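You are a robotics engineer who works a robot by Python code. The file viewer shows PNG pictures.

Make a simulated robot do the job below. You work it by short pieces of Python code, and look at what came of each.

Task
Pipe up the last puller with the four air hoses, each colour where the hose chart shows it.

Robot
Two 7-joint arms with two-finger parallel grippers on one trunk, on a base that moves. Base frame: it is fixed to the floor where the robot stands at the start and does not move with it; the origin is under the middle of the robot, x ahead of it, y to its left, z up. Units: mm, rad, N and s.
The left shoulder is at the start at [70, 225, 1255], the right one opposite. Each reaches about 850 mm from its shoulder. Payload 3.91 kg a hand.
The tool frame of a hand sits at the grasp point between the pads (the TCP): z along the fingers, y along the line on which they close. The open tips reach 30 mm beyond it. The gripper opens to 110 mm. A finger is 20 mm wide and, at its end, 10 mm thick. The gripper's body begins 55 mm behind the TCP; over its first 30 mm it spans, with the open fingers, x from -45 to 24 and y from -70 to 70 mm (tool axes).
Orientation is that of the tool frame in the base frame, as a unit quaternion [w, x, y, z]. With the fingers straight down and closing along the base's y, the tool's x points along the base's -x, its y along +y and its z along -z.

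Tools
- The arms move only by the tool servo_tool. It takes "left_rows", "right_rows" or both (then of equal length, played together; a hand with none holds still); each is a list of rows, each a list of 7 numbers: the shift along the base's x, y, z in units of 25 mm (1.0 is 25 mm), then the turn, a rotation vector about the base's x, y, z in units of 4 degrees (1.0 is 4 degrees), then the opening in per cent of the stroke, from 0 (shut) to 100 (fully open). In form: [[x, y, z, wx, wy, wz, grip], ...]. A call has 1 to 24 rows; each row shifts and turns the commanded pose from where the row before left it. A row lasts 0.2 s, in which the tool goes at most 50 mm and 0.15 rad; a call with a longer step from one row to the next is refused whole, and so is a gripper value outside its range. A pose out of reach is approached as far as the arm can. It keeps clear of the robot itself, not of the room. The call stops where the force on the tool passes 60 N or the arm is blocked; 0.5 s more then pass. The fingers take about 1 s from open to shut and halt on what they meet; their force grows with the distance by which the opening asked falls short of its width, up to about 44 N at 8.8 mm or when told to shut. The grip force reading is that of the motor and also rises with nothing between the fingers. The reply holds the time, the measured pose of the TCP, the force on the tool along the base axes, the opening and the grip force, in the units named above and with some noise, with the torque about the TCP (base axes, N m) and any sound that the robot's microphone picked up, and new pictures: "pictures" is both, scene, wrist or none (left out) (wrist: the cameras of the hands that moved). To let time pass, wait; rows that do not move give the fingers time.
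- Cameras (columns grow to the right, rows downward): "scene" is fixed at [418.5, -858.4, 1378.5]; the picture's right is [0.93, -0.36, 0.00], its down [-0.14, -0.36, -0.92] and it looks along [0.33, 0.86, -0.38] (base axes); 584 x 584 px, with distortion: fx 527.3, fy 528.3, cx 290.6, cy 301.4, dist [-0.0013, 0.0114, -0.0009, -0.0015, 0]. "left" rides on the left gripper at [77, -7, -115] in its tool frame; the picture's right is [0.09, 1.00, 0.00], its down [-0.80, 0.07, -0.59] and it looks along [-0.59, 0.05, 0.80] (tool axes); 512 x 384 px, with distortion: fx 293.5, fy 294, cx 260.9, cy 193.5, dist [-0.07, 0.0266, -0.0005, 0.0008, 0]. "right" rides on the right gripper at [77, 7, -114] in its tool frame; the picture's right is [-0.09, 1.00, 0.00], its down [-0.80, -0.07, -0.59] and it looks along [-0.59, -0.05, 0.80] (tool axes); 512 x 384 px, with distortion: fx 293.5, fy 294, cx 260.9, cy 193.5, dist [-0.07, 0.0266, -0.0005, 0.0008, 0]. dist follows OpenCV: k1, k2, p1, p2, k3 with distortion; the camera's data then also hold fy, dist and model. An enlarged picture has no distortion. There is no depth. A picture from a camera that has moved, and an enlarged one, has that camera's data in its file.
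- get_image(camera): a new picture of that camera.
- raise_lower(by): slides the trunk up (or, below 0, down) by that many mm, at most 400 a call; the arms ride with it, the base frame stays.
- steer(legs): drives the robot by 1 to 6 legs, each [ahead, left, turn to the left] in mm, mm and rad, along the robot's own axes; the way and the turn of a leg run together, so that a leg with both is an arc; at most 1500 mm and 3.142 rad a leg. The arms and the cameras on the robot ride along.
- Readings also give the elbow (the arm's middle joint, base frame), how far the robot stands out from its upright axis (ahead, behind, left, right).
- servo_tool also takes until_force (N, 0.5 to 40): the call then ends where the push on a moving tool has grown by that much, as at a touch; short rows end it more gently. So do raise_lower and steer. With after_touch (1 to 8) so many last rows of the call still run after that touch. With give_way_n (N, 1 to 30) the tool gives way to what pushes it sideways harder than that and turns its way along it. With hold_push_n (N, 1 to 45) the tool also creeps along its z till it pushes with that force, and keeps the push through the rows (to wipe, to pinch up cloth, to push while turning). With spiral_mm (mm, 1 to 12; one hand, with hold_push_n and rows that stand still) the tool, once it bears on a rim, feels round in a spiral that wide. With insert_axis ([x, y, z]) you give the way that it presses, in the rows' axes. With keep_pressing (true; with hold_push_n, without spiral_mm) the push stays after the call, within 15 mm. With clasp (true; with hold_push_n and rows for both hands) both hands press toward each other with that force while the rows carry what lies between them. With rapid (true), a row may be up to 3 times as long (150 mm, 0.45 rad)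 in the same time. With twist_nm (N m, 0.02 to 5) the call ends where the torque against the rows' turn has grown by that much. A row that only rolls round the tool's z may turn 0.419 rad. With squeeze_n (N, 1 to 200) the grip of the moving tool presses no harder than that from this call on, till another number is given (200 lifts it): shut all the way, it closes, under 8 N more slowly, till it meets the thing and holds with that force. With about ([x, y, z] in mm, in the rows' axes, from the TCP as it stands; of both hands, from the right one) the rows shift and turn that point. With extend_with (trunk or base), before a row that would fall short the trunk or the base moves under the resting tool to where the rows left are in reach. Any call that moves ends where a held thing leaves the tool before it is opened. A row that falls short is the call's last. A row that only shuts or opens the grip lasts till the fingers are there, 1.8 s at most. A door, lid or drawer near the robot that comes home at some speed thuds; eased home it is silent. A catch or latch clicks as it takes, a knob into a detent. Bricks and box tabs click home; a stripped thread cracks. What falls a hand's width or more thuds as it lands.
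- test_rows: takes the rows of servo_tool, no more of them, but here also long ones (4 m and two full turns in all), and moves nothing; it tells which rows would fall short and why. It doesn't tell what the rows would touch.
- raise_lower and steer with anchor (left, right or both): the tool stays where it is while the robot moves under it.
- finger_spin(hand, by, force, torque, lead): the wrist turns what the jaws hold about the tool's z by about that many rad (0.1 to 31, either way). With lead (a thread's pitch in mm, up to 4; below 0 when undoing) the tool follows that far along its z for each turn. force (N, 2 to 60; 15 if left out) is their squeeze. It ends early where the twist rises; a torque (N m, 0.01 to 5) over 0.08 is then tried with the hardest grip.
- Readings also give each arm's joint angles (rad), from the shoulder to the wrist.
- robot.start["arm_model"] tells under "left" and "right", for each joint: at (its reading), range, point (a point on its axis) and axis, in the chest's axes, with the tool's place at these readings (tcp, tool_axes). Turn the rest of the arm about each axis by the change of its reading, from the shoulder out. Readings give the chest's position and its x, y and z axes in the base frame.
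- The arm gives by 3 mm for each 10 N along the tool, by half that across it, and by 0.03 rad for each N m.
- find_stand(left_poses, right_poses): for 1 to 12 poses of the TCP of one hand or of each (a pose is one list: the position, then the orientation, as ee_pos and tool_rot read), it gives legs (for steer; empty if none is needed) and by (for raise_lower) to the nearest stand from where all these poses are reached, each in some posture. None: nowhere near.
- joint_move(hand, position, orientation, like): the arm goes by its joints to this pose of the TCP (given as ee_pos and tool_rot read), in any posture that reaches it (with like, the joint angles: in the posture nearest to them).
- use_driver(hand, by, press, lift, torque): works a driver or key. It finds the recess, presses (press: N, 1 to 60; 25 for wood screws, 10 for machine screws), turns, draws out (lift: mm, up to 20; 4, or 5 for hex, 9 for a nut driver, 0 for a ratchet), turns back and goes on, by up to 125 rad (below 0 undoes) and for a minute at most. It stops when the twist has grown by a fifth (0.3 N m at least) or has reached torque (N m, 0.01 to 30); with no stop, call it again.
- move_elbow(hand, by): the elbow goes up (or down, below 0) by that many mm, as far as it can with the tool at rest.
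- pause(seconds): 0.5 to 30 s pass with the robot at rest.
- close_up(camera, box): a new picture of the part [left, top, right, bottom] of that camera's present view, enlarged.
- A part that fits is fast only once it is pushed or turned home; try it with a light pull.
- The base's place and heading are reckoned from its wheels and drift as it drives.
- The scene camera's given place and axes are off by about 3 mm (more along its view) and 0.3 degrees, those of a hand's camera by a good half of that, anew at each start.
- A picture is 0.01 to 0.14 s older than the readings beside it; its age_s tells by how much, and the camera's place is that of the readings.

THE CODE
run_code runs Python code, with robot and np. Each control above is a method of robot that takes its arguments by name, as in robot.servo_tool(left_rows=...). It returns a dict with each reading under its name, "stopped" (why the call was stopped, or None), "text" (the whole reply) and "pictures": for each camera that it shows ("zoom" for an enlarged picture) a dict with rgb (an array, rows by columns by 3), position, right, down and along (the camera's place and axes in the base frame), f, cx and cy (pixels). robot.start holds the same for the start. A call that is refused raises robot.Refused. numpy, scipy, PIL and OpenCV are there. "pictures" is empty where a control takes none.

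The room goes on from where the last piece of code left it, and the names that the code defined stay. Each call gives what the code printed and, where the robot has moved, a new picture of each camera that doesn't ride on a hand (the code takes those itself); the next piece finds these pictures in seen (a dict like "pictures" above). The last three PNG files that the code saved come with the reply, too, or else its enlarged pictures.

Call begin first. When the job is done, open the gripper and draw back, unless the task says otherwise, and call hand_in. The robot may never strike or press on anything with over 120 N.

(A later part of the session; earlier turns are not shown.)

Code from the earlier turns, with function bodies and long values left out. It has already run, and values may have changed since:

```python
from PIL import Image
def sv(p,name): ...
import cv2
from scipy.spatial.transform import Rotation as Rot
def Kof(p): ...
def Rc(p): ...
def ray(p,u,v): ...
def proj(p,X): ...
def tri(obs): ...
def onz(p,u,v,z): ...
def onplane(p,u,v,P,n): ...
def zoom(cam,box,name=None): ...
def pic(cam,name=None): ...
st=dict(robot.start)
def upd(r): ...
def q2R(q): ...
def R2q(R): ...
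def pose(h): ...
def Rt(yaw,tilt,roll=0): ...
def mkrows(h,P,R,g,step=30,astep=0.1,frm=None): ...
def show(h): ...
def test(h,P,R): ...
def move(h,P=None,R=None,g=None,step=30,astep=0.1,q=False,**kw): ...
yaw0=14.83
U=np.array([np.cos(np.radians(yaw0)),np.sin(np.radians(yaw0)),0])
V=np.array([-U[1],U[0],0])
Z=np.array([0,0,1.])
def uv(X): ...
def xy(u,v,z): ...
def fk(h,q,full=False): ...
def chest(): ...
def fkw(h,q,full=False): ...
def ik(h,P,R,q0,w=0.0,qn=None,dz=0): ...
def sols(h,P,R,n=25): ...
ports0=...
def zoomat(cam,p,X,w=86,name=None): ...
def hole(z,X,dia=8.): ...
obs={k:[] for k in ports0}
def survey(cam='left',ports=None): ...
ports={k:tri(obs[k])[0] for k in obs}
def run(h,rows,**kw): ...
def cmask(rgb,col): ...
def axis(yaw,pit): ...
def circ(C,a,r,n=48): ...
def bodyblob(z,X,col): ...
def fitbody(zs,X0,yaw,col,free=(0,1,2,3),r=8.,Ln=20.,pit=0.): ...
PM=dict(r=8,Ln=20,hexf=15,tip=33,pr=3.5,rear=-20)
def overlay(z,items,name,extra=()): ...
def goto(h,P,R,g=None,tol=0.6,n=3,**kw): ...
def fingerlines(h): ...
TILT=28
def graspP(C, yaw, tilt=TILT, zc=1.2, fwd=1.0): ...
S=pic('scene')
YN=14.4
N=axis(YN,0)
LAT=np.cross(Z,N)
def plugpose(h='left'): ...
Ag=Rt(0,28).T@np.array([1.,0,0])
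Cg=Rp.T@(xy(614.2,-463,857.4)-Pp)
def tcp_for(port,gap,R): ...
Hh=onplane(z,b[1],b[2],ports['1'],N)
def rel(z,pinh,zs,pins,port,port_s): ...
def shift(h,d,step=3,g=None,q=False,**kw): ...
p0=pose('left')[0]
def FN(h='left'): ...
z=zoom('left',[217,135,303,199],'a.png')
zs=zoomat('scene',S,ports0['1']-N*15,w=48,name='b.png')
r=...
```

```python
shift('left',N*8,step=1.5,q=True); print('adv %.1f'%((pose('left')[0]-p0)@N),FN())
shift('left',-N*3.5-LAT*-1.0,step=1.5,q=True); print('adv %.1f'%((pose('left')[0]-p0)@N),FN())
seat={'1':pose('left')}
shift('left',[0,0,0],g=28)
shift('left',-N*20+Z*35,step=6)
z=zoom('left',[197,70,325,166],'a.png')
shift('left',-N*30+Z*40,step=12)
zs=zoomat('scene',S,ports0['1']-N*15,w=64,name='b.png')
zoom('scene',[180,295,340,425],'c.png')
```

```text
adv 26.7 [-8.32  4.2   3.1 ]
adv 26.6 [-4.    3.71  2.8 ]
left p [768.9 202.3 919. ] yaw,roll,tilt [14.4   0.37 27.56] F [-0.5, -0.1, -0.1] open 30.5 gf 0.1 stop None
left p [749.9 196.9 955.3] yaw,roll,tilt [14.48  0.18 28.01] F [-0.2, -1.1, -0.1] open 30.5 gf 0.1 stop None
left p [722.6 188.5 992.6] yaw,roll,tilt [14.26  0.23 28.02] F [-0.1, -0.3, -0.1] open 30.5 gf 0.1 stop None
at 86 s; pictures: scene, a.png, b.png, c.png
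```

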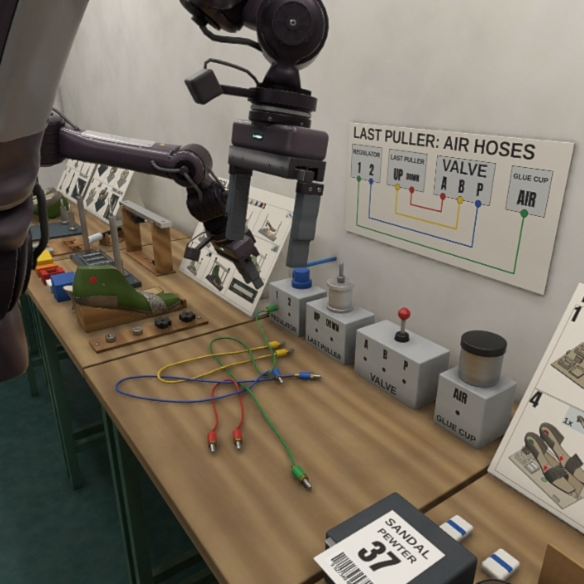

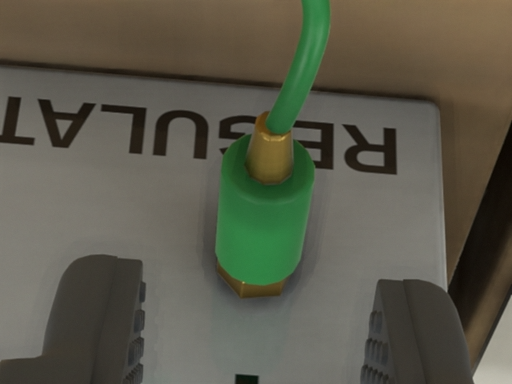

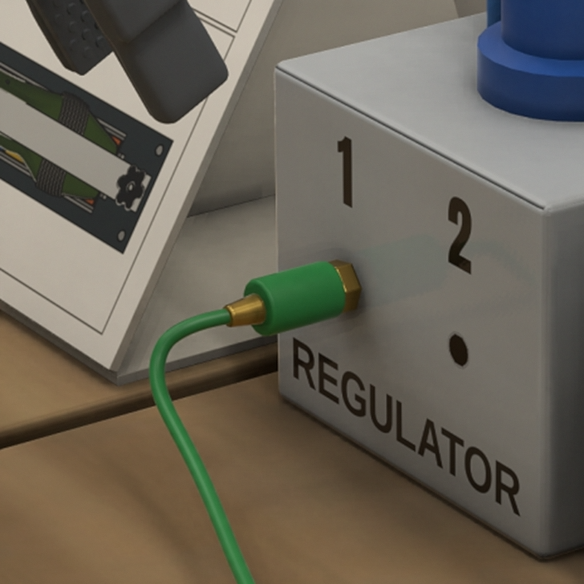

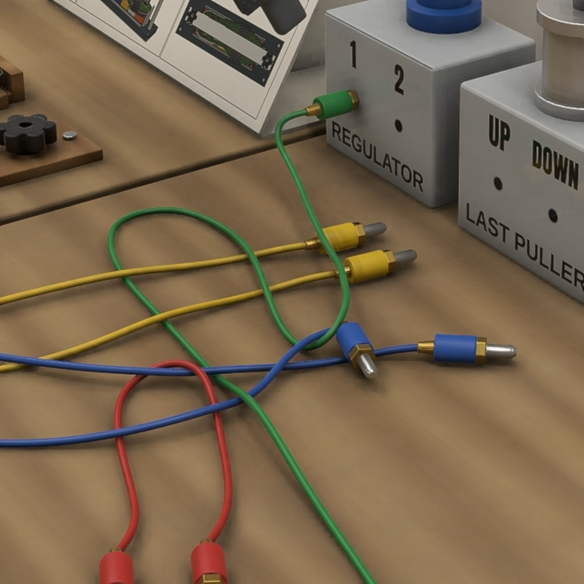

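```python
move('left',xy(660,-170,1000),Rt(yaw0-35,12),step=25); print(st['left_joint angles'])
p=pic('left'); 
def upright(z,name):
    Image.fromarray(np.asarray(z['rgb']).astype(np.uint8)[::-1,::-1]).resize((1024,768),Image.BICUBIC).save(name)
sv(p,'a.png')
z=zoom('left',[150,0,410,195],'b.png')
def topview(p,name,u0=380,u1=860,v0=-580,v1=80,zz=855,s=1.5):
    us=np.arange(u1,u0,-1/s);vs=np.arange(v1,v0,-1/s);VV,UU=np.meshgrid(vs,us)
    X=UU.reshape(-1,1)*U+VV.reshape(-1,1)*V+zz*Z
    c=proj(p,X).astype(np.float32).reshape(*UU.shape,2)
    im=cv2.remap(p['rgb'].astype(np.uint8),c[...,0],c[...,1],cv2.INTER_CUBIC)
    for u in range(int(np.ceil(u0/50)*50),u1,50):
        y=int((u1-u)*s);cv2.line(im,(0,y),(12,y),(255,255,255),1);cv2.putText(im,str(u),(14,y+4),0,.4,(255,255,255),1)
    for v in range(int(np.ceil(v0/50)*50),v1,50):
        x=int((v1-v)*s);cv2.line(im,(x,0),(x,12),(255,255,255),1);cv2.putText(im,str(v),(x-14,25),0,.4,(255,255,255),1)
    Image.fromarray(im).save(name)
def scenetop(name='c.png'):
    z=zoom('scene',[95,260,425,590-6]); z=dict(z); z['position']=z['position']-xy(0,-3,-5); topview(z,name)
scenetop()
```

```text
left p [ 679.5    4.7 1003.3] yaw,roll,tilt [-20.29  -0.24  11.71] F [0.0, -0.1, 0.4] open 30.5 gf 0.1 stop None
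[1.751, 0.517, -1.785, 1.627, -1.253, 0.054, 2.068]
at 88 s; pictures: scene, a.png, b.png, c.png
```

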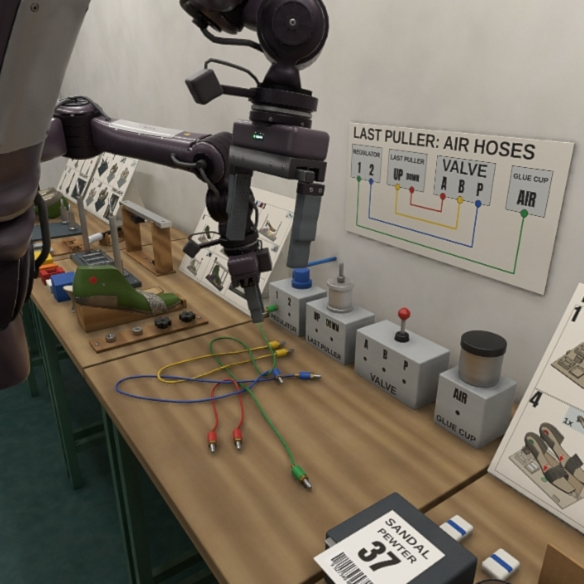

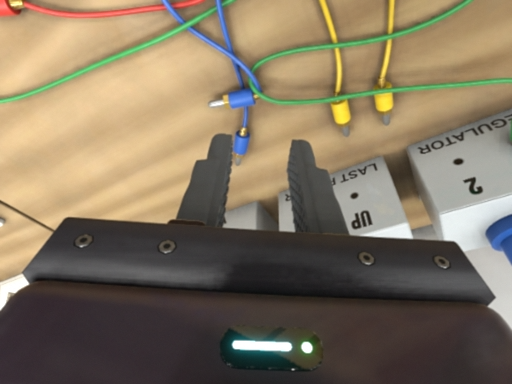

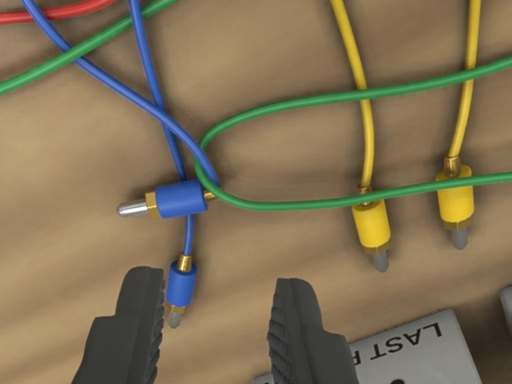

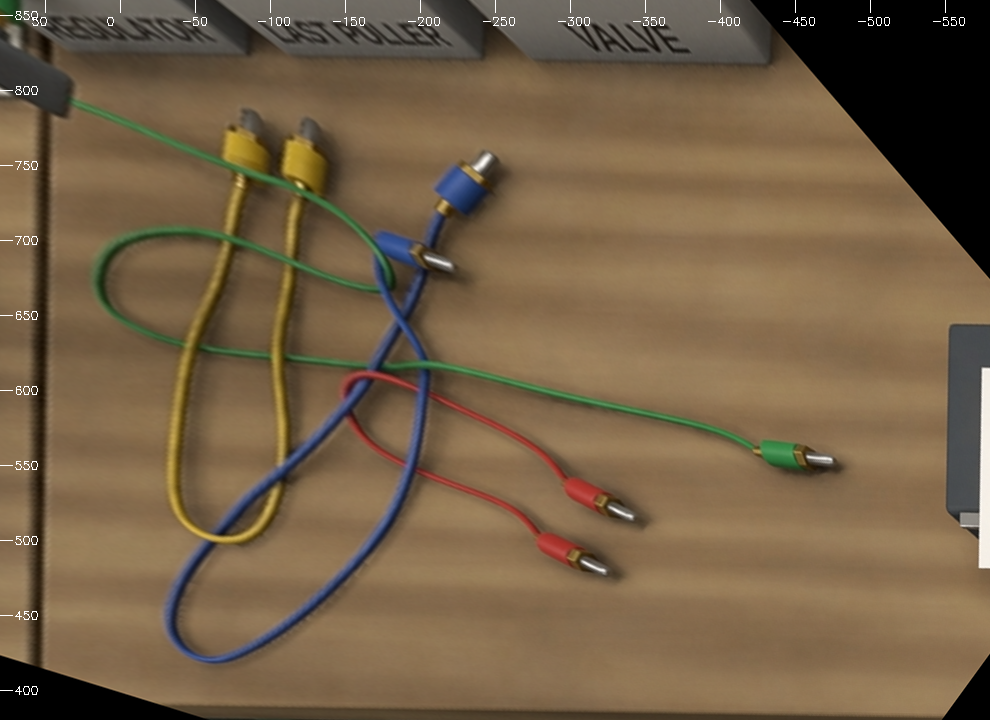

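```python
R=Rt(YN,28)
for k in ['A','B','P','AIR']:
    P=tcp_for(ports[k],-24,R); print(k,test('left',P,R)['text'].replace('\n',' | '))
    s=sols('left',P,R,12); print('   ',[(round(x[0],2),x[1]) for x in s[:1]])
for q in ([0,0.12,0,0.3,0,0,0],[-0.5,0.15,0,1.3,0,0,0],[-0.6,0.2,0,2.0,0,0,0]):
    P,T,pts=fkw('right',np.array(q)); print(uv(P),uv(pts[3]),uv(pts[5]),T[:,2])
```

```text
A every row is in reach
    [(np.float64(0.3), array([ 1.04, -0.1 , -0.84,  0.77, -0.8 , -1.08,  1.52]))]
B left hand would fall short: row 12 (row 12: the arm would meet the robot's body; short by 7.0 mm and 0.017 rad; another posture of the arm reaches the last pose; with extend_with the robot looks for a place from which the rows are in reach)
    [(np.float64(0.14), array([ 0.99, -0.26, -0.75,  0.68, -0.46, -1.17,  1.18]))]
P left hand would fall short: row 11, 12 (row 11: the arm would meet the robot's body; short by 23.0 mm and 0.052 rad; no clear posture reaches the last pose from here; it does with the base 100.0 mm ahead and 0.0 to the left; it does with the tool turned by [-0.227, -0.436, -0.175] rad about the base axes; with extend_with the robot looks for a place from which the rows are in reach)
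    []
AIR left hand would fall short: row 8, 9, 10, 11, 12 (row 8: the arm would meet the robot's body; short by 14.0 mm and 0.017 rad; no clear posture reaches the last pose from here; it does with the base 0.0 mm ahead and -200.0 to the left; with extend_with the robot looks for a place from which the rows are in reach)
    []
[ 359.53 -580.58  429.04] [ 215.48 -519.21  956.73] [ 303.16 -559.68  609.28] [ 0.31 -0.03 -0.95]
[ 452.7  -549.58  588.63] [  71.01 -530.09  984.76] [ 316.07 -543.88  720.55] [ 0.7   0.16 -0.69]
[ 582.03 -496.08  883.84] [  46.38 -545.2  1000.71] [ 395.9  -514.28  917.48] [ 0.92  0.34 -0.18]
at 88 s; pictures: scene
```

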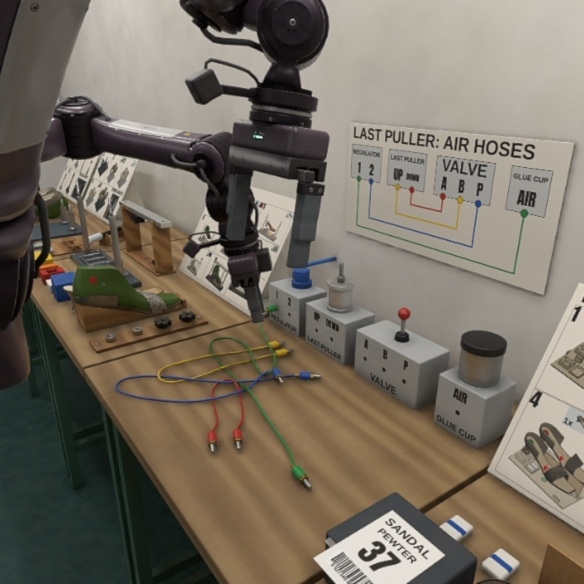

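```python
pr,Rr=pose('right'); print(uv(pr))
for P,R in [(xy(520,-520,1520),Rt(yaw0,40)),(xy(560,-520,1560),Rt(yaw0,70)),(xy(500,-500,1500),Rt(yaw0,0))]:
    print(test('right',P,R)['text'])
move('right',xy(560,-520,1560),Rt(yaw0,70),step=25); print(st['right_joint angles'],uv(st['right_elbow']))
```

```text
[ 493.59 -467.09 1235.9 ]
right hand would fall short: row 3, 6, 8, 12 (row 3: joint 2, 5 at its end (1 is at the shoulder); short by 14.0 mm and 0.035 rad; the last pose is in reach with the trunk moved by 50.0 mm; with extend_with the robot looks for a place from which the rows are in reach)
every row is in reach
right hand would fall short: row 1, 2, 3, 4, 5, 6, 7, 8, 9, 10, 11, 12 (row 1: joint 2, 5 at its end (1 is at the shoulder); short by 17.0 mm and 0.0 rad; no clear posture reaches the last pose from here; it does with the base -71.0 mm ahead and 71.0 to the left and the trunk moved by 150.0; it does with the tool turned by [0.506, 0.14, 0.0] rad about the base axes; with extend_with the robot looks for a place from which the rows are in reach)
right p [ 676.3 -359.3 1560.7] yaw,roll,tilt [15.01  0.   70.04] F [-0.4, -0.3, 0.0] open 110.0 gf 0.0 stop None
[0.323, 2.391, 0.738, 1.82, -1.138, 0.368, 2.524] [ 137.58 -679.03 1477.1 ]
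at 92 s; pictures: scene
```

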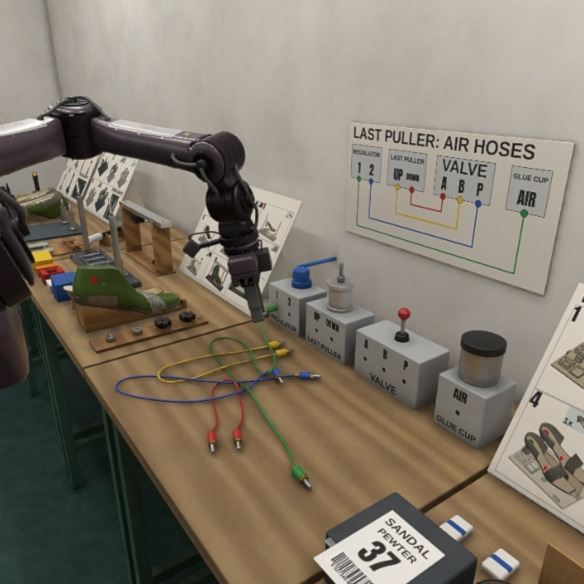

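```python
save=dict(st)
c0,C0=chest(); b0=np.r_[st['robot x, y, heading'][:2],0]; print(uv(b0),np.degrees(st['robot x, y, heading'][2]))
def margin(P,R):
    best=None
    for q0 in ([1.55,.4,-1.9,1.4,-.85,-.2,2.2],[1.55,.2,-1.9,1.4,-.75,.1,1.2]):
        q,e=ik('left',P,R,np.array(q0),w=0.02)
        if e<.1: return q
    return None
for (bu,bv,dh) in [(125,-330,-22),(140,-320,-28),(130,-380,-15),(130,-360,-25)]:
    Rz=Rot.from_euler('z',dh,degrees=True).as_matrix()
    st['chest position']=list(xy(bu,bv,0)+Rz@(c0-b0)); st['chest axes']=(Rz@C0).T.tolist()
    print(bu,bv,dh)
    for nm,P,R in [(k,tcp_for(ports[k],g,Rt(YN,28)),Rt(YN,28)) for k,g in [('2',40),('UP',40),('P',-28),('AIR',-28)]]+[('red',xy(500,-290,882),Rt(yaw0-118,28)),('grn',xy(558,-440,882),Rt(yaw0-97,28)),('b1',xy(695,-190,882),Rt(yaw0-110,28)),('y1',xy(735,-90,882),Rt(yaw0-5,28))]:
        print('  ',nm,margin(P,R))
st.update(save)
```

```text
[ 119.46 -260.66    0.  ] 15.75633936609764
125 -330 -22
   2 [ 1.56  1.56 -1.9   1.85 -0.83 -0.36  2.11]
   UP [ 1.61  1.31 -1.94  1.89 -0.92 -0.47  2.4 ]
   P [ 1.54  0.44 -1.85  1.24 -1.09 -0.38  2.72]
   AIR [ 1.48  0.02 -1.81  0.72 -1.11 -0.31  2.65]
   red [ 1.6   1.21 -2.14  2.16 -0.77  0.08  0.73]
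   grn [ 1.59  0.7  -2.09  1.9  -0.6  -0.04  1.36]
   b1 [ 1.77  1.1  -2.32  1.51 -0.77  0.56  0.52]
   y1 [ 1.52  1.45 -1.99  1.82 -0.7  -0.39  2.1 ]
140 -320 -28
   2 [ 1.49  1.77 -1.85  1.96 -0.81 -0.39  2.1 ]
   UP [ 1.57  1.5  -1.91  2.01 -0.94 -0.53  2.41]
   P [ 1.56  0.6  -1.87  1.41 -1.12 -0.42  2.83]
   AIR [ 1.51  0.2  -1.82  0.96 -1.16 -0.36  2.8 ]
   red [ 1.52  1.38 -2.09  2.26 -0.78  0.    0.72]
   grn [ 1.59  0.83 -2.1   2.   -0.6  -0.13  1.39]
   b1 [ 1.65  1.34 -2.11  1.63 -0.9   0.44  0.45]
   y1 [ 1.46  1.65 -1.95  1.94 -0.67 -0.43  2.08]
130 -380 -15
   2 [ 1.59  1.45 -1.92  1.74 -0.8  -0.28  2.02]
   UP [ 1.62  1.24 -1.95  1.82 -0.88 -0.41  2.29]
   P [ 1.54  0.4  -1.86  1.25 -1.05 -0.37  2.64]
   AIR [ 1.49 -0.   -1.82  0.8  -1.09 -0.31  2.61]
   red [ 1.63  1.17 -2.16  2.12 -0.81  0.15  0.62]
   grn [ 1.6   0.69 -2.1   1.9  -0.61  0.    1.27]
   b1 [ 1.84  0.92 -2.49  1.42 -0.64  0.69  0.53]
   y1 [ 1.54  1.35 -2.    1.73 -0.68 -0.31  2.01]
130 -360 -25
   2 [ 1.51  1.73 -1.86  1.86 -0.79 -0.32  2.01]
   UP [ 1.57  1.5  -1.91  1.94 -0.89 -0.47  2.29]
   P [ 1.57  0.63 -1.88  1.41 -1.08 -0.41  2.74]
   AIR [ 1.51  0.25 -1.83  1.02 -1.13 -0.36  2.75]
   red [ 1.52  1.43 -2.06  2.21 -0.83  0.07  0.61]
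   grn [ 1.6   0.89 -2.11  2.01 -0.61 -0.08  1.3 ]
   b1 [ 1.71  1.28 -2.19  1.52 -0.91  0.52  0.37]
   y1 [ 1.47  1.62 -1.95  1.85 -0.66 -0.35  2.  ]
at 92 s; pictures: none, as the robot has not moved
```

```python
move('left',xy(640,-170,1060),Rt(yaw0+5,32),step=25)
r=upd(robot.steer(legs=[[10,-100,0],[0,0,float(np.radians(-23))]])); print(r['stopped'],st['robot x, y, heading'],uv(np.r_[st['robot x, y, heading'][:2],0]))
show('left'); print(st['left_joint angles'])
obs_old=obs; obs={k:[] for k in ports0}; ports_old=dict(ports)
for (u,v,z,t) in [(720,-460,960,40),(720,-340,950,40),(720,-240,985,35),(700,-110,1000,33)]:
    move('left',xy(u,v,z),Rt(YN,t)); print(st['left_joint angles']); p=survey(ports={k:ports[k] for k in ports if k!='1'})
for k in obs:
    if len(obs[k])>1:
        X,e=tri(obs[k]); print(k,uv(X),e,uv(X-ports[k]))
    elif obs[k]: print(k,'single',uv(onz(*obs[k][0],895.5)))
sv(p,'a.png')
```

```text
left p [ 664.6    0.3 1055.6] yaw,roll,tilt [19.06  0.14 31.45] F [-0.4, 0.4, -0.9] open 30.5 gf 0.1 stop None
None [222.0, -317.0, -0.135] [ 133.47 -363.26    0.  ]
left p [ 748.6 -301.5 1055.6] yaw,roll,tilt [-4.47  0.19 31.46] F [-0.2, 0.1, 0.6] open 30.5 gf 0.0 stop None
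[1.763, 0.518, -1.656, 1.92, -1.463, -0.387, 3.021]
  !! left hand out of reach, approached as far as the arm can: row 1 (row 1: joint 5, 7 at its end (1 is at the shoulder); short by 11.0 mm and 0.035 rad)
left p [ 756.9 -297.4 1046.2] yaw,roll,tilt [-2.83  0.1  32.19] F [-0.5, 0.0, 0.1] open 30.5 gf 0.1 stop None
[1.724, 0.524, -1.651, 1.902, -1.463, -0.436, 3.025]
A 3.2 [6.55 9.38]; B 4.1 [6.61 8.9 ]; P 4.2 [6.67 8.58]; AIR 4.1 [6.58 8.19]; 
left p [ 781.6 -147.   947.5] yaw,roll,tilt [14.37  0.15 40.  ] F [0.1, -0.3, 0.2] open 30.5 gf 0.0 stop None
[1.464, 0.89, -1.733, 1.951, -1.236, -0.848, 2.941]
UP 4.6 [6.85 8.29]; DN 4.5 [7.07 8.22]; B 3.4 [7.41 8.08]; P 3.3 [7.42 8.2 ]; AIR 3.6 [7.22 8.82]; 
left p [758.  -43.8 987.9] yaw,roll,tilt [14.17 -0.15 35.17] F [0.5, -0.4, 0.6] open 30.5 gf 0.1 stop None
[1.522, 1.295, -1.649, 2.1, -1.194, -0.635, 2.658]
2 5.7 [6.36 8.42]; UP 4.9 [6.74 8.1 ]; DN 4.7 [6.81 8.01]; A 3.4 [6.88 8.23]; B 3.1 [6.75 8.42]; P 2.9 [6.61 8.67]; 
left p [705.2  73.1 998.4] yaw,roll,tilt [14.75  0.1  32.68] F [-0.1, 0.3, 0.5] open 30.5 gf 0.1 stop None
[1.497, 1.749, -1.597, 2.175, -1.058, -0.445, 2.279]
2 3.5 [6.68 8.07]; UP 2.6 [6.78 8.13]; DN 2.4 [6.68 8.33]; A 1.5 [6.45 8.86]; 
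2 [824.99 -53.23 893.53] [0.18, 0.18] [ 4.73 -2.2  -1.65]
UP [ 821.62 -154.29  894.74] [0.73, 0.8, 0.52] [ 3.15 -2.98 -1.05]
DN [ 820.94 -204.43  894.89] [0.69, 0.8, 0.56] [ 3.07 -3.39 -1.1 ]
A [ 818.69 -304.19  895.41] [0.89, 0.82, 0.95] [ 0.58 -2.73 -0.72]
B [ 816.99 -354.29  895.71] [0.4, 0.14, 0.51] [ 0.48 -3.38 -1.01]
P [ 816.85 -404.2   895.51] [0.54, 0.2, 0.47] [ 0.68 -3.52 -1.34]
AIR [ 816.47 -519.58  894.89] [0.55, 0.55] [-0.95 -3.34 -1.38]
at 103 s; pictures: scene, a.png
```

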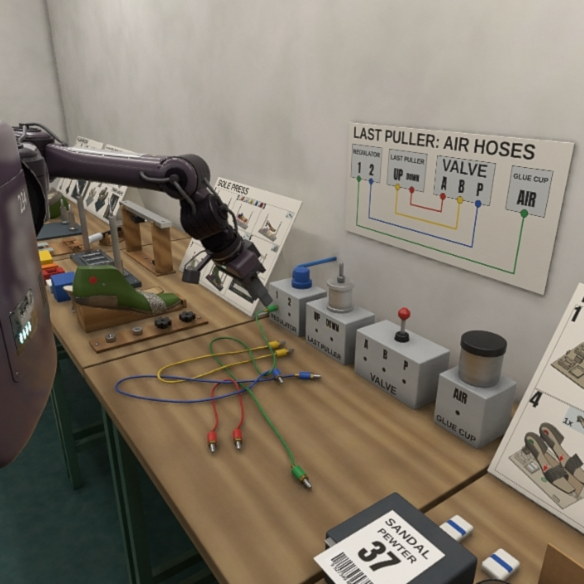

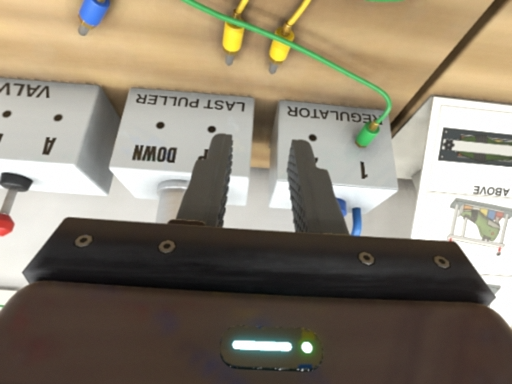

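```python
YN=13.9;N=axis(YN,0);LAT=np.cross(Z,N)
ports={k:xy(823.3+(v+53)*0.0165,v,895.) for k,v in [('1',-3.3),('2',-53.3),('UP',-154.3),('DN',-204.4),('A',-304.2),('B',-354.3),('P',-404.2),('AIR',-519.6)]}
PM.update(r=7.5,Ln=18,hexf=14.5,tip=31.5,pr=3.5,rear=-19)
ZP=857.4
def look(C,yaw,col,w=160,name='a.png',free=(0,1,3)):
    p=pic('left'); z=zoomat('left',p,C,w=w)
    x,e=fitbody([z],np.array(C,float),yaw,col,free=free,r=7.5,Ln=17.3)
    x,e=fitbody([z],x[:3],x[3],col,free=free,r=7.5,Ln=17.3)
    print('plug',uv(x[:3]),'yaw,pitch',x[3:5],'rms %.2f'%e)
    overlay(z,[(x[:3],axis(x[3],x[4]))],name,fingerlines('left'))
    return x,z
C=xy(730,-240,ZP);yw=yaw0-35
P,R=graspP(C,yw)
move('left',P+75*Z,R,step=25); print(st['left_joint angles'])
x,z=look(C,yw,'b',w=200)
```

```text
left p [756.8 -43.1 958. ] yaw,roll,tilt [-20.19  -0.03  28.22] F [0.1, -1.0, 0.0] open 30.5 gf 0.0 stop None
[1.417, 1.431, -1.628, 1.991, -0.902, -0.25, 1.817]
plug [ 727.89 -239.79  857.4 ] yaw,pitch [-26.98   0.  ] rms 0.23
at 105 s; pictures: scene, a.png
```

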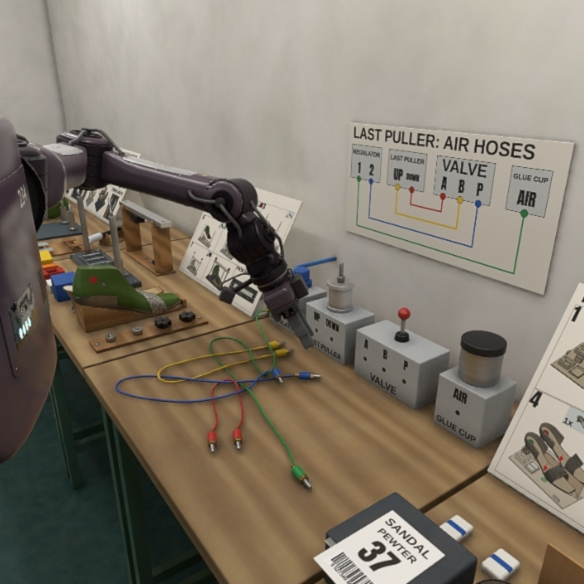

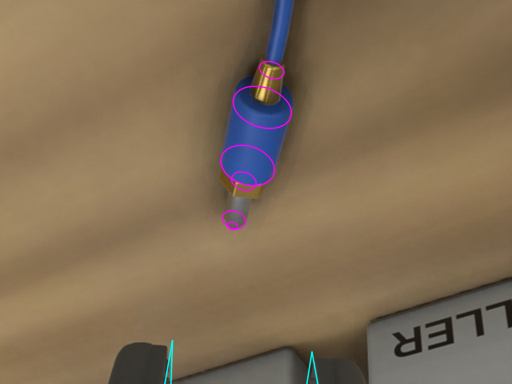

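```python
def finish_pick(x,col,g=28,zc=1.2,tilt=TILT,fwd=1.0,close=True):
    global Cg,Ag
    P,R=graspP(x[:3],x[3],tilt=tilt,zc=zc,fwd=fwd)
    goto('left',P+20*Z,R,g=g,step=15)
    x,z=look(x[:3],x[3],col,w=140)
    P,R=graspP(x[:3],x[3],tilt=tilt,zc=zc,fwd=fwd); P=P+R[:,1]*0.6
    goto('left',P+6*Z,R,step=6,tol=0.8,n=2)
    r=move('left',P,R,step=2,until_force=4)
    x,z=look(x[:3],x[3],col,w=128)
    p,T=pose('left'); print('plug in tool',T.T@(x[:3]-p))
    if close: shut(x)
    return x
def shut(x):
    global Cg,Ag
    shift('left',[0,0,0],g=0)
    p,T=pose('left'); Cg=T.T@(x[:3]-p); Cg[1]=-0.5; Ag=T.T@axis(x[3],x[4]); Ag[1]=0; Ag/=np.linalg.norm(Ag); print(Cg,Ag)
    return zoom('left',[217,125,303,189],'b.png')
x=finish_pick(x,'b')
```

```text
left p [753.2 -40.  901.8] yaw,roll,tilt [-27.18  -0.45  28.21] F [1.1, -0.5, 0.0] open 30.5 gf 0.1 stop None
plug [ 728.47 -240.89  857.4 ] yaw,pitch [-26.04   0.  ] rms 0.58
left p [756.7 -39.8 886.2] yaw,roll,tilt [-26.25  -0.17  27.85] F [-1.0, 0.2, -0.2] open 30.5 gf 0.0 stop None
left p [754.9 -40.8 883.1] yaw,roll,tilt [-26.25  -0.17  27.85] F [-0.6, 0.4, -0.4] open 30.5 gf 0.1 stop None
plug [ 728.32 -240.49  857.4 ] yaw,pitch [-25.73   0.  ] rms 0.67
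plug in tool [ 1.45  0.09 28.3 ]
left p [754.9 -40.3 883.1] yaw,roll,tilt [-26.35   0.35  27.85] F [0.5, 0.0, 0.2] open 13.4 gf 43.8 stop None
[ 1.25 -0.5  28.4 ] [-0.88  0.    0.47]
at 112 s; pictures: scene, a.png, b.png
```

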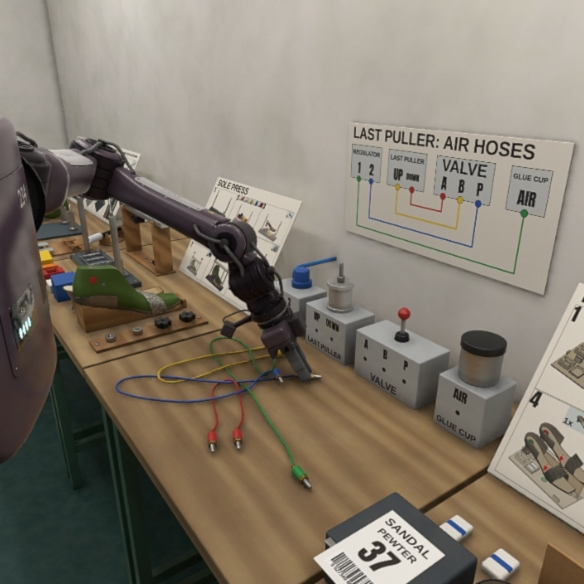

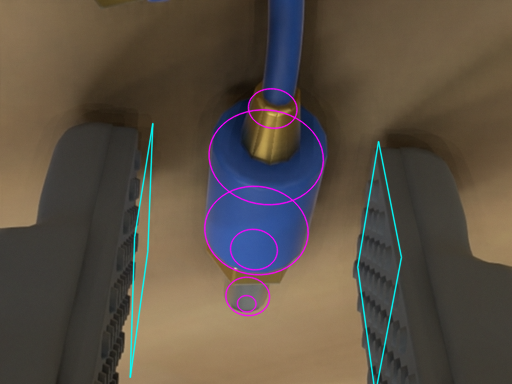

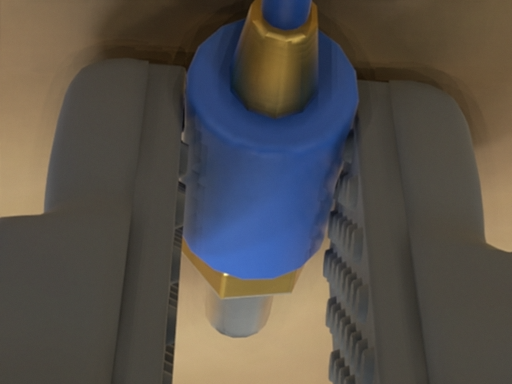

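```python
ZB_=[217,135,303,199]
def Rins():
    # tool attitude that lays the held plug level along N
    t=np.degrees(np.arctan2(Ag[2],-Ag[0])); return Rt(YN,t)
shift('left',Z*25,step=6)
move('left',xy(715,-320,915),Rt(yaw0-25,28),step=10)
R=Rins()
goto('left',tcp_for(ports['P'],28,R),R,step=10); print(st['left_joint angles'])
z=zoom('left',ZB_,'a.png')
zs=zoomat('scene',S,ports0['P']-N*15,w=64,name='b.png')
scenetop()
```

```text
left p [752.7 -40.7 908.1] yaw,roll,tilt [-26.11   0.4   27.84] F [-1.0, 1.0, -0.2] open 13.4 gf 43.9 stop None
left p [ 774.1 -127.6  917.7] yaw,roll,tilt [-10.05   0.03  28.13] F [-0.2, -0.3, 0.1] open 13.4 gf 44.2 stop None
left p [ 822.7 -197.9  921.2] yaw,roll,tilt [13.66 -0.27 27.48] F [-0.6, 0.6, -0.1] open 13.4 gf 43.9 stop None
[1.36, 0.675, -1.574, 1.59, -1.265, -0.625, 2.784]
at 121 s; pictures: scene, a.png, b.png, c.png
```

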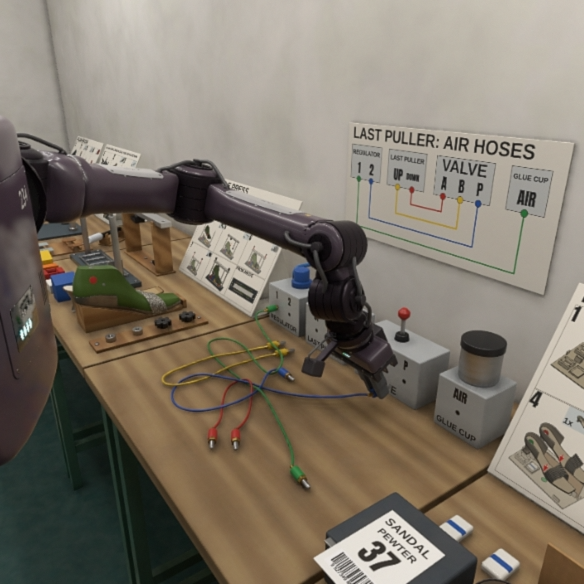

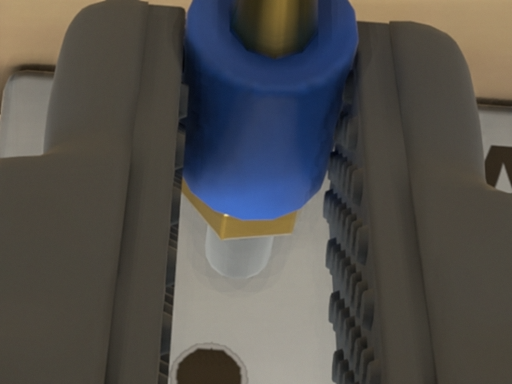

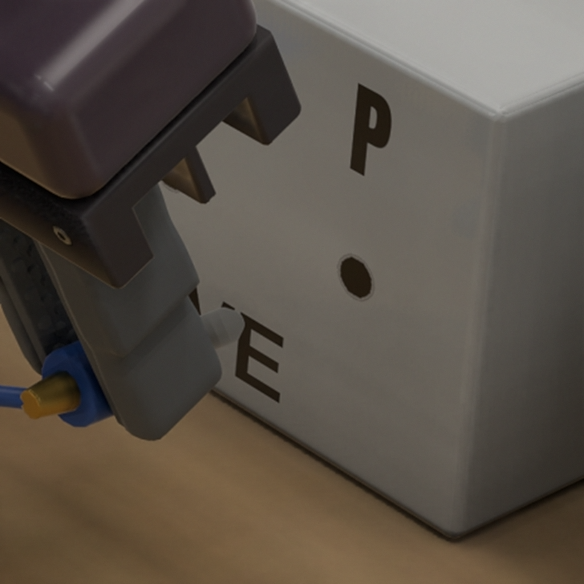

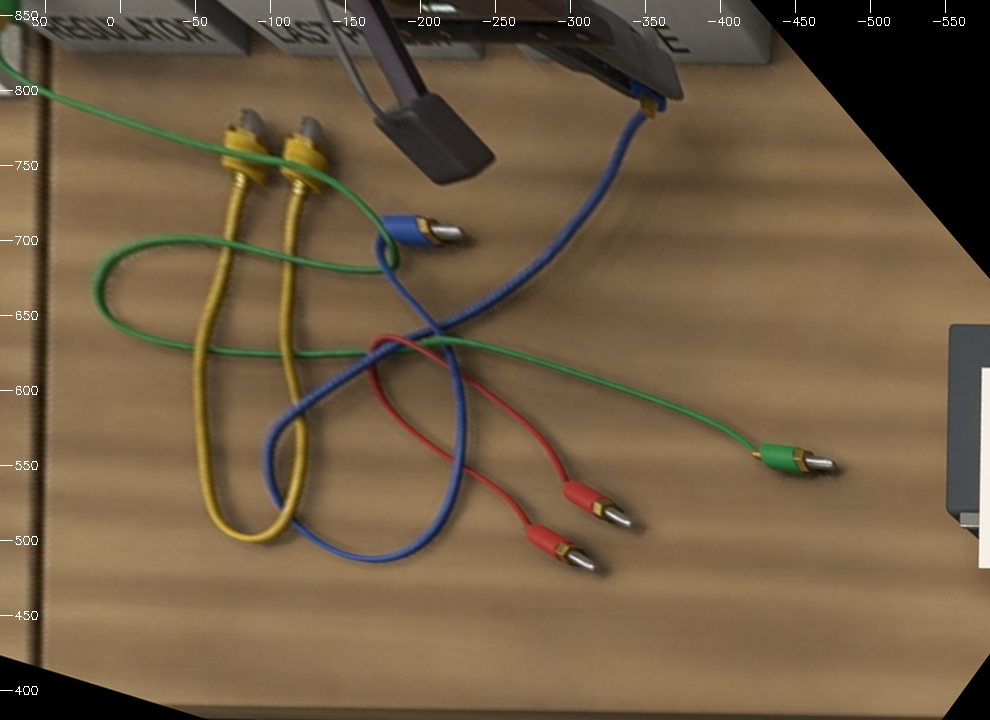

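```python
ZH=[217,150,303,214]
def views(k,w=48):
    z=zoom('left',ZH,'a.png'); zs=zoomat('scene',S,np.array(ports0[k])-N*12,w=w,name='b.png'); return z,zs
def rel(z,pinh,zs,pins,k):
    global PIN,HOLE
    port=ports[k]
    b=hole(z,port); Hh=onplane(z,b[1],b[2],port,N)
    bs=hole(zs,ports0[k]); o,d=ray(zs,bs[1],bs[2]); zz=dict(zs); zz['position']=zs['position']+(Hh-(o+d*((Hh-o)@d)))
    T,e=tri([(z,*pinh),(zz,*pins)]); dd=Hh-T
    PIN=Rc(z).T@(T-z['position']); p,R=pose('left')
    print('hole-pin: along %.2f lat %.2f z %.2f'%(dd@N,dd@LAT,dd[2]),e,'pin in tool',R.T@(T-p),'cam',PIN,'hole',uv(Hh),b[3])
    return dd
def relh(k):
    z=zoom('left',ZH,'a.png'); b=hole(z,ports[k]); Hh=onplane(z,b[1],b[2],ports[k],N)
    dd=Hh-(z['position']+Rc(z)@PIN); print('hand only: along %.2f lat %.2f z %.2f'%(dd@N,dd@LAT,dd[2]),b[3]); return dd
shift('left',N*12)
z,zs=views('P')
```

```text
left p [ 836.2 -194.1  920.7] yaw,roll,tilt [13.66 -0.27 27.48] F [-1.1, -0.4, 0.2] open 13.4 gf 43.2 stop None
at 122 s; pictures: scene, a.png, b.png
```

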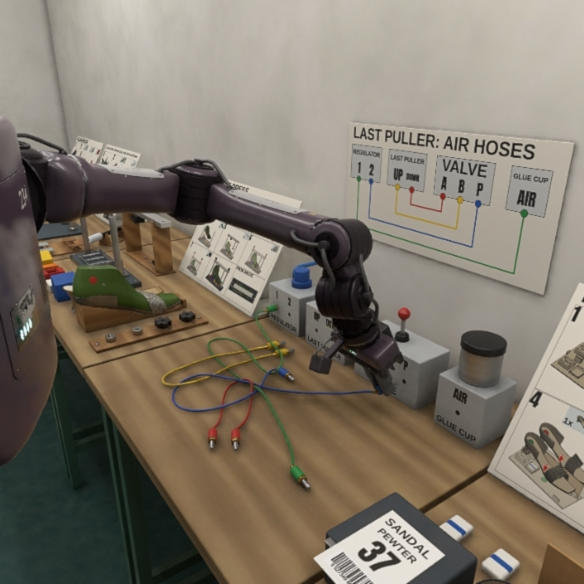

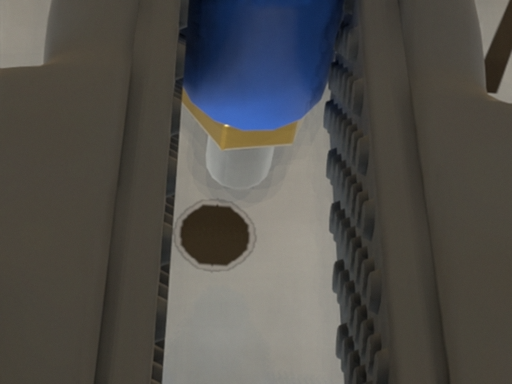

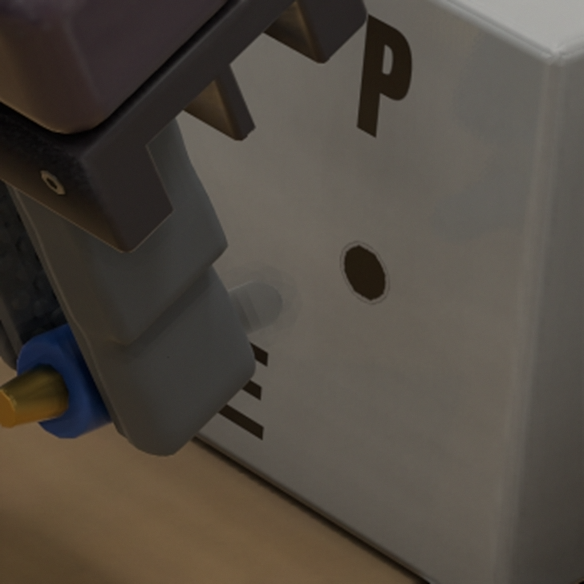

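```python
dd=rel(z,(238.5,156),zs,(260,305),'P')
shift('left',N*(dd@N-14)+LAT*(dd@LAT)+Z*dd[2],step=2)
dd=relh('P'); z,zs=views('P')
```

```text
hole-pin: along 19.58 lat -1.65 z -0.49 [0.11, 0.11] pin in tool [-23.18  -0.25  40.58] cam [ -2.43 -10.96 184.79] hole [ 817.5  -404.79  894.91] [7.03 8.04]
left p [ 841.5 -193.5  921.3] yaw,roll,tilt [13.66 -0.27 27.48] F [-1.5, -0.7, -0.7] open 13.4 gf 44.1 stop None
hand only: along 15.36 lat -0.59 z -0.71 [7.02 8.04]
at 123 s; pictures: scene, a.png, b.png
```

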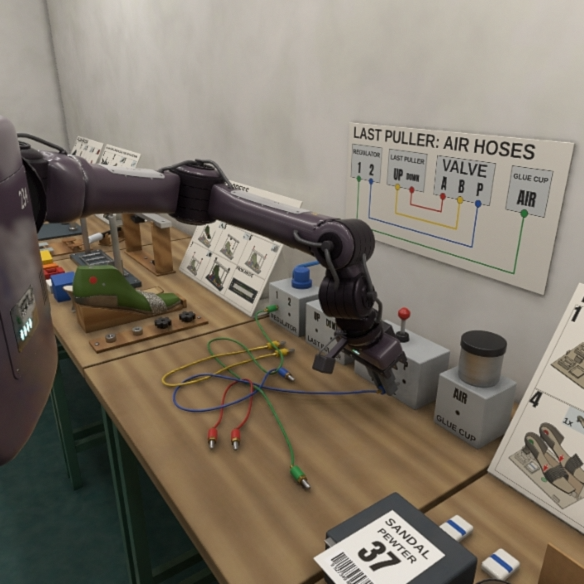

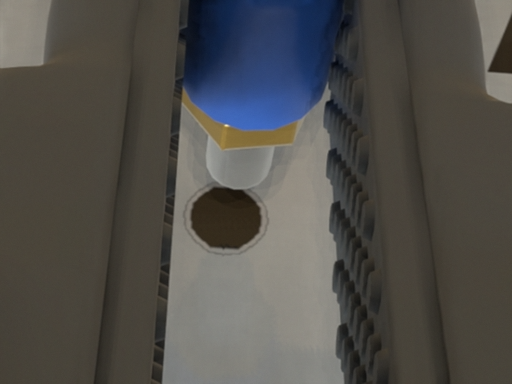

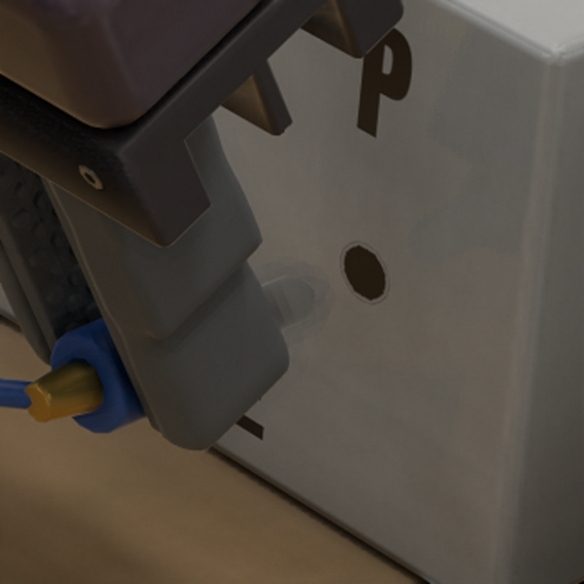

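```python
def depth(): return (pose('left')[0]-P0)@N-GAP
def insert(dd):
    global P0,GAP
    P0=pose('left')[0]; GAP=dd@N-3.5
    shift('left',N*5+LAT*(dd@LAT)+Z*dd[2],step=2,q=True)
    r=shift('left',N*(GAP-5+11),step=1.0,until_force=8,q=True)
    print('depth %.1f'%depth(),FN())
    if depth()<4: print('NOT IN'); return False
    last=depth()
    for i in range(12):
        r=shift('left',N*2.5,step=1.25,q=True,until_force=15)
        print('depth %.1f'%depth(),FN(),st['left_moment'])
        if FN()[0]<-21: break
    return True
ok=insert(dd)
z,zs=views('P')
```

```text
depth 8.3 [-4.03  1.62 -0.3 ]
depth 9.4 [-6.51  2.43 -0.1 ] [0.06, 0.16, 0.1]
depth 9.9 [-9.51  3.18  1.7 ] [0.04, 0.22, 0.12]
depth 11.0 [-12.72   3.56   1.8 ] [0.0, 0.25, 0.16]
  !! heard: snap
depth 14.6 [-10.73   3.27   1.  ] [0.06, 0.21, 0.15]
depth 14.7 [-15.63   3.87   0.8 ] [0.01, 0.29, 0.19]
depth 14.8 [-20.11   2.4    0.5 ] [-0.01, 0.31, 0.17]
depth 15.0 [-24.46   3.99   2.  ] [-0.03, 0.43, 0.17]
at 133 s; pictures: scene, a.png, b.png
```

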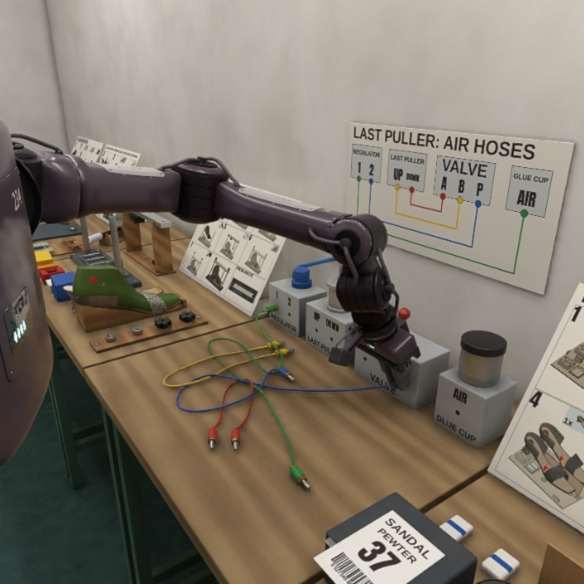

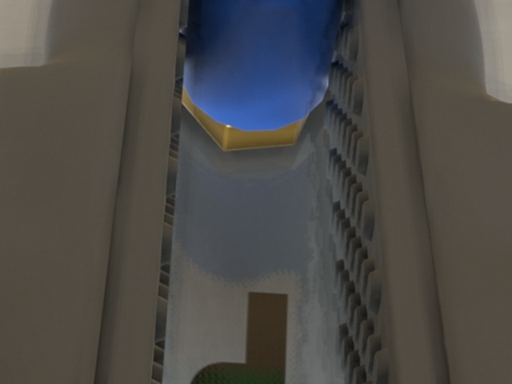

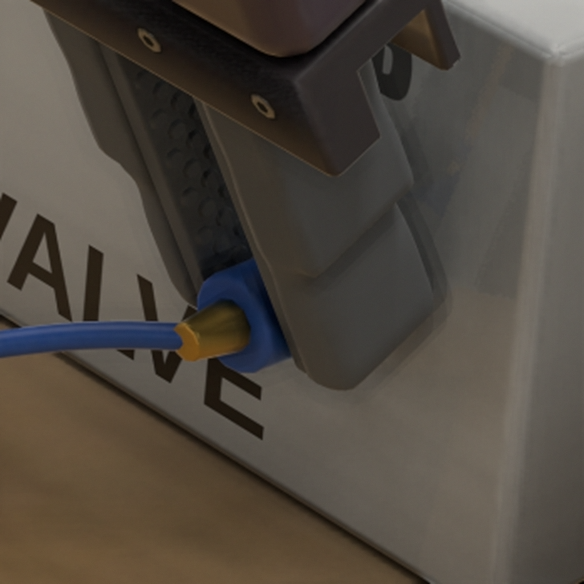

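```python
def release(k):
    d0=depth()
    shift('left',-N*8,step=2,q=True)
    for i in range(10):
        shift('left',-N*1.5,step=0.75,q=True)
        if FN()[0]>3.5 or depth()<d0-2: break
    print('pull: moved %.1f'%(depth()-d0),FN())
    if depth()<d0-2: print('CAME LOOSE'); return False
    shift('left',N*8,step=2,q=True); print('reseat %.1f'%(depth()-d0),FN())
    shift('left',-N*3.5,step=1.5,q=True); seat[k]=pose('left')
    shift('left',[0,0,0],g=28,q=True)
    shift('left',-N*20+Z*35,step=6,q=True)
    zoom('left',[197,70,325,166],'a.png')
    shift('left',-N*30+Z*40,step=12)
    return True
release('P')
move('left',xy(660,-230,1010),Rt(yaw0-30,15),step=25)
zs=zoomat('scene',S,np.array(ports0['P'])-N*15,w=64,name='b.png')
p=pic('left'); zoom('left',[180,0,460,210],'c.png')
```

```text
pull: moved 0.3 [ 4.05  1.37 -1.3 ]
reseat 0.6 [-9.03  4.71 -0.1 ]
left p [ 821.3 -200.8  996.3] yaw,roll,tilt [13.96  0.01 27.51] F [0.8, 1.0, 0.9] open 30.7 gf 0.0 stop None
left p [ 696.   -50.8 1011. ] yaw,roll,tilt [-15.58  -0.29  14.89] F [0.1, 1.1, -0.2] open 30.7 gf 0.0 stop None
at 147 s; pictures: scene, a.png, b.png, c.png
```

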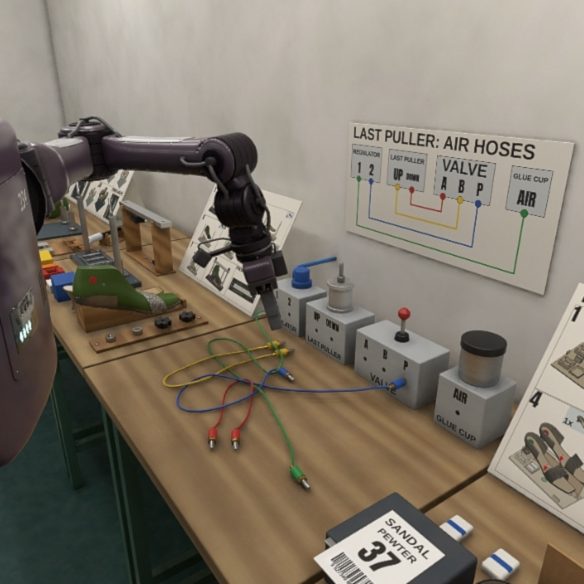

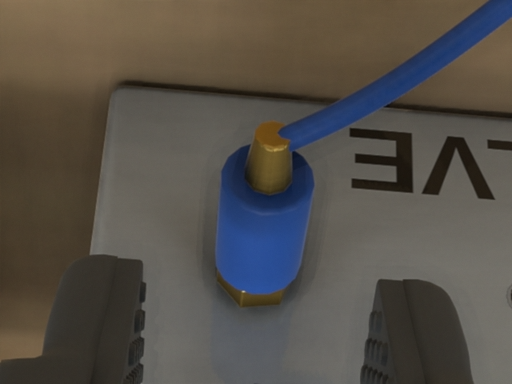

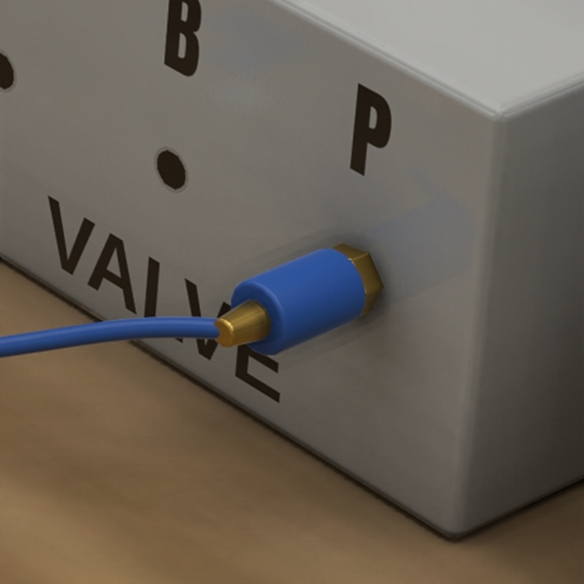

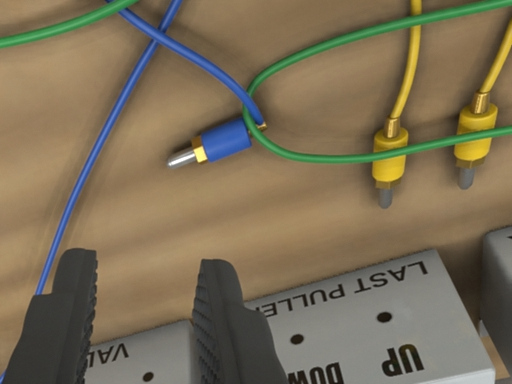

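```python
C=xy(705,-205,ZP);yw=yaw0-95
P,R=graspP(C,yw)
move('left',P+80*Z,R,step=25); print(st['left_joint angles'])
x,z=look(C,yw,'b',w=200)
zoomat('scene',S,C,w=96,name='b.png')
```

```text
left p [732.9  -9.4 960.3] yaw,roll,tilt [-80.26  -0.18  28.16] F [1.1, -0.4, -0.7] open 30.7 gf 0.1 stop None
[1.593, 1.401, -1.778, 1.665, -1.107, 0.396, 0.625]
plug [ 699.37 -210.81  857.4 ] yaw,pitch [-75.82   0.  ] rms 0.73
at 150 s; pictures: scene, a.png, b.png
```

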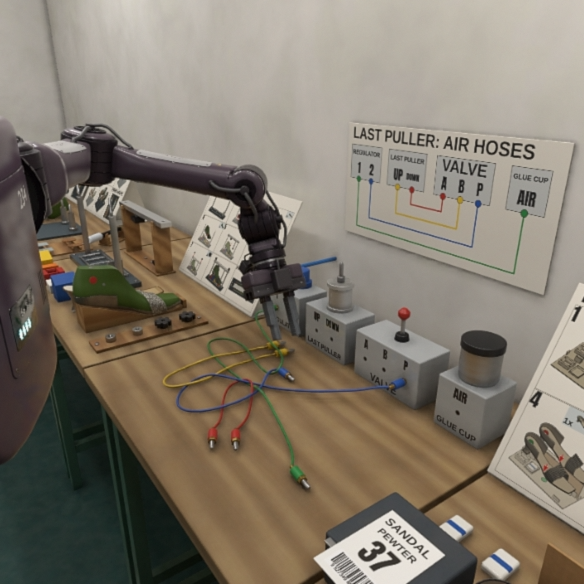

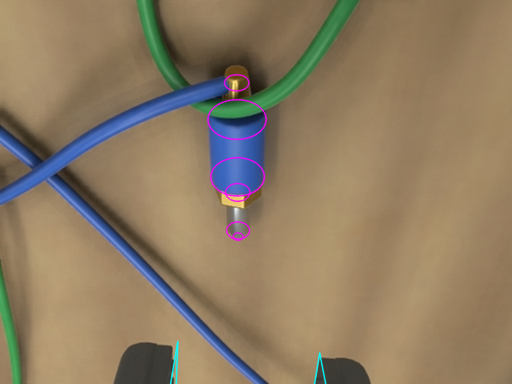

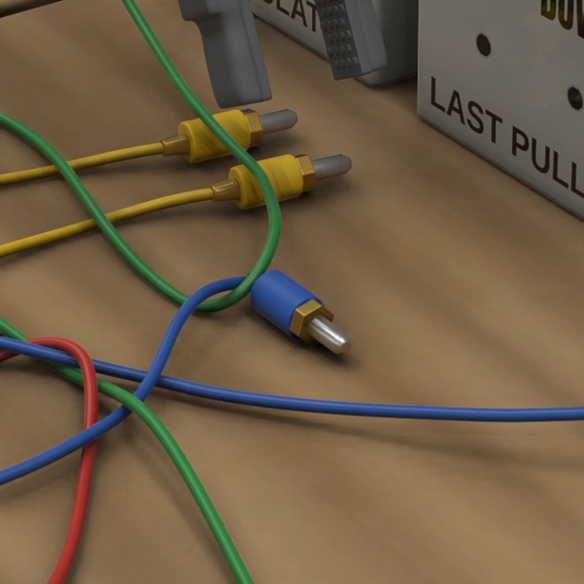

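```python
x=finish_pick(x,'b',fwd=4.5,close=False)
```

```text
left p [726.8 -16.6 900.7] yaw,roll,tilt [-75.4    0.17  27.66] F [0.4, 0.1, -0.5] open 30.7 gf 0.1 stop None
plug [ 699.44 -209.44  857.4 ] yaw,pitch [-74.93   0.  ] rms 1.25
left p [727.8 -14.  886.8] yaw,roll,tilt [-75.11   0.01  27.72] F [-0.4, 0.7, -0.1] open 30.7 gf 0.1 stop None
left p [726.1 -14.7 882.8] yaw,roll,tilt [-75.02   0.27  28.11] F [0.2, -0.8, -0.1] open 30.7 gf 0.0 stop None
plug [ 699.37 -210.53  857.4 ] yaw,pitch [-72.73   0.  ] rms 1.65
plug in tool [ 2.73  1.07 27.35]
at 156 s; pictures: scene, a.png
```

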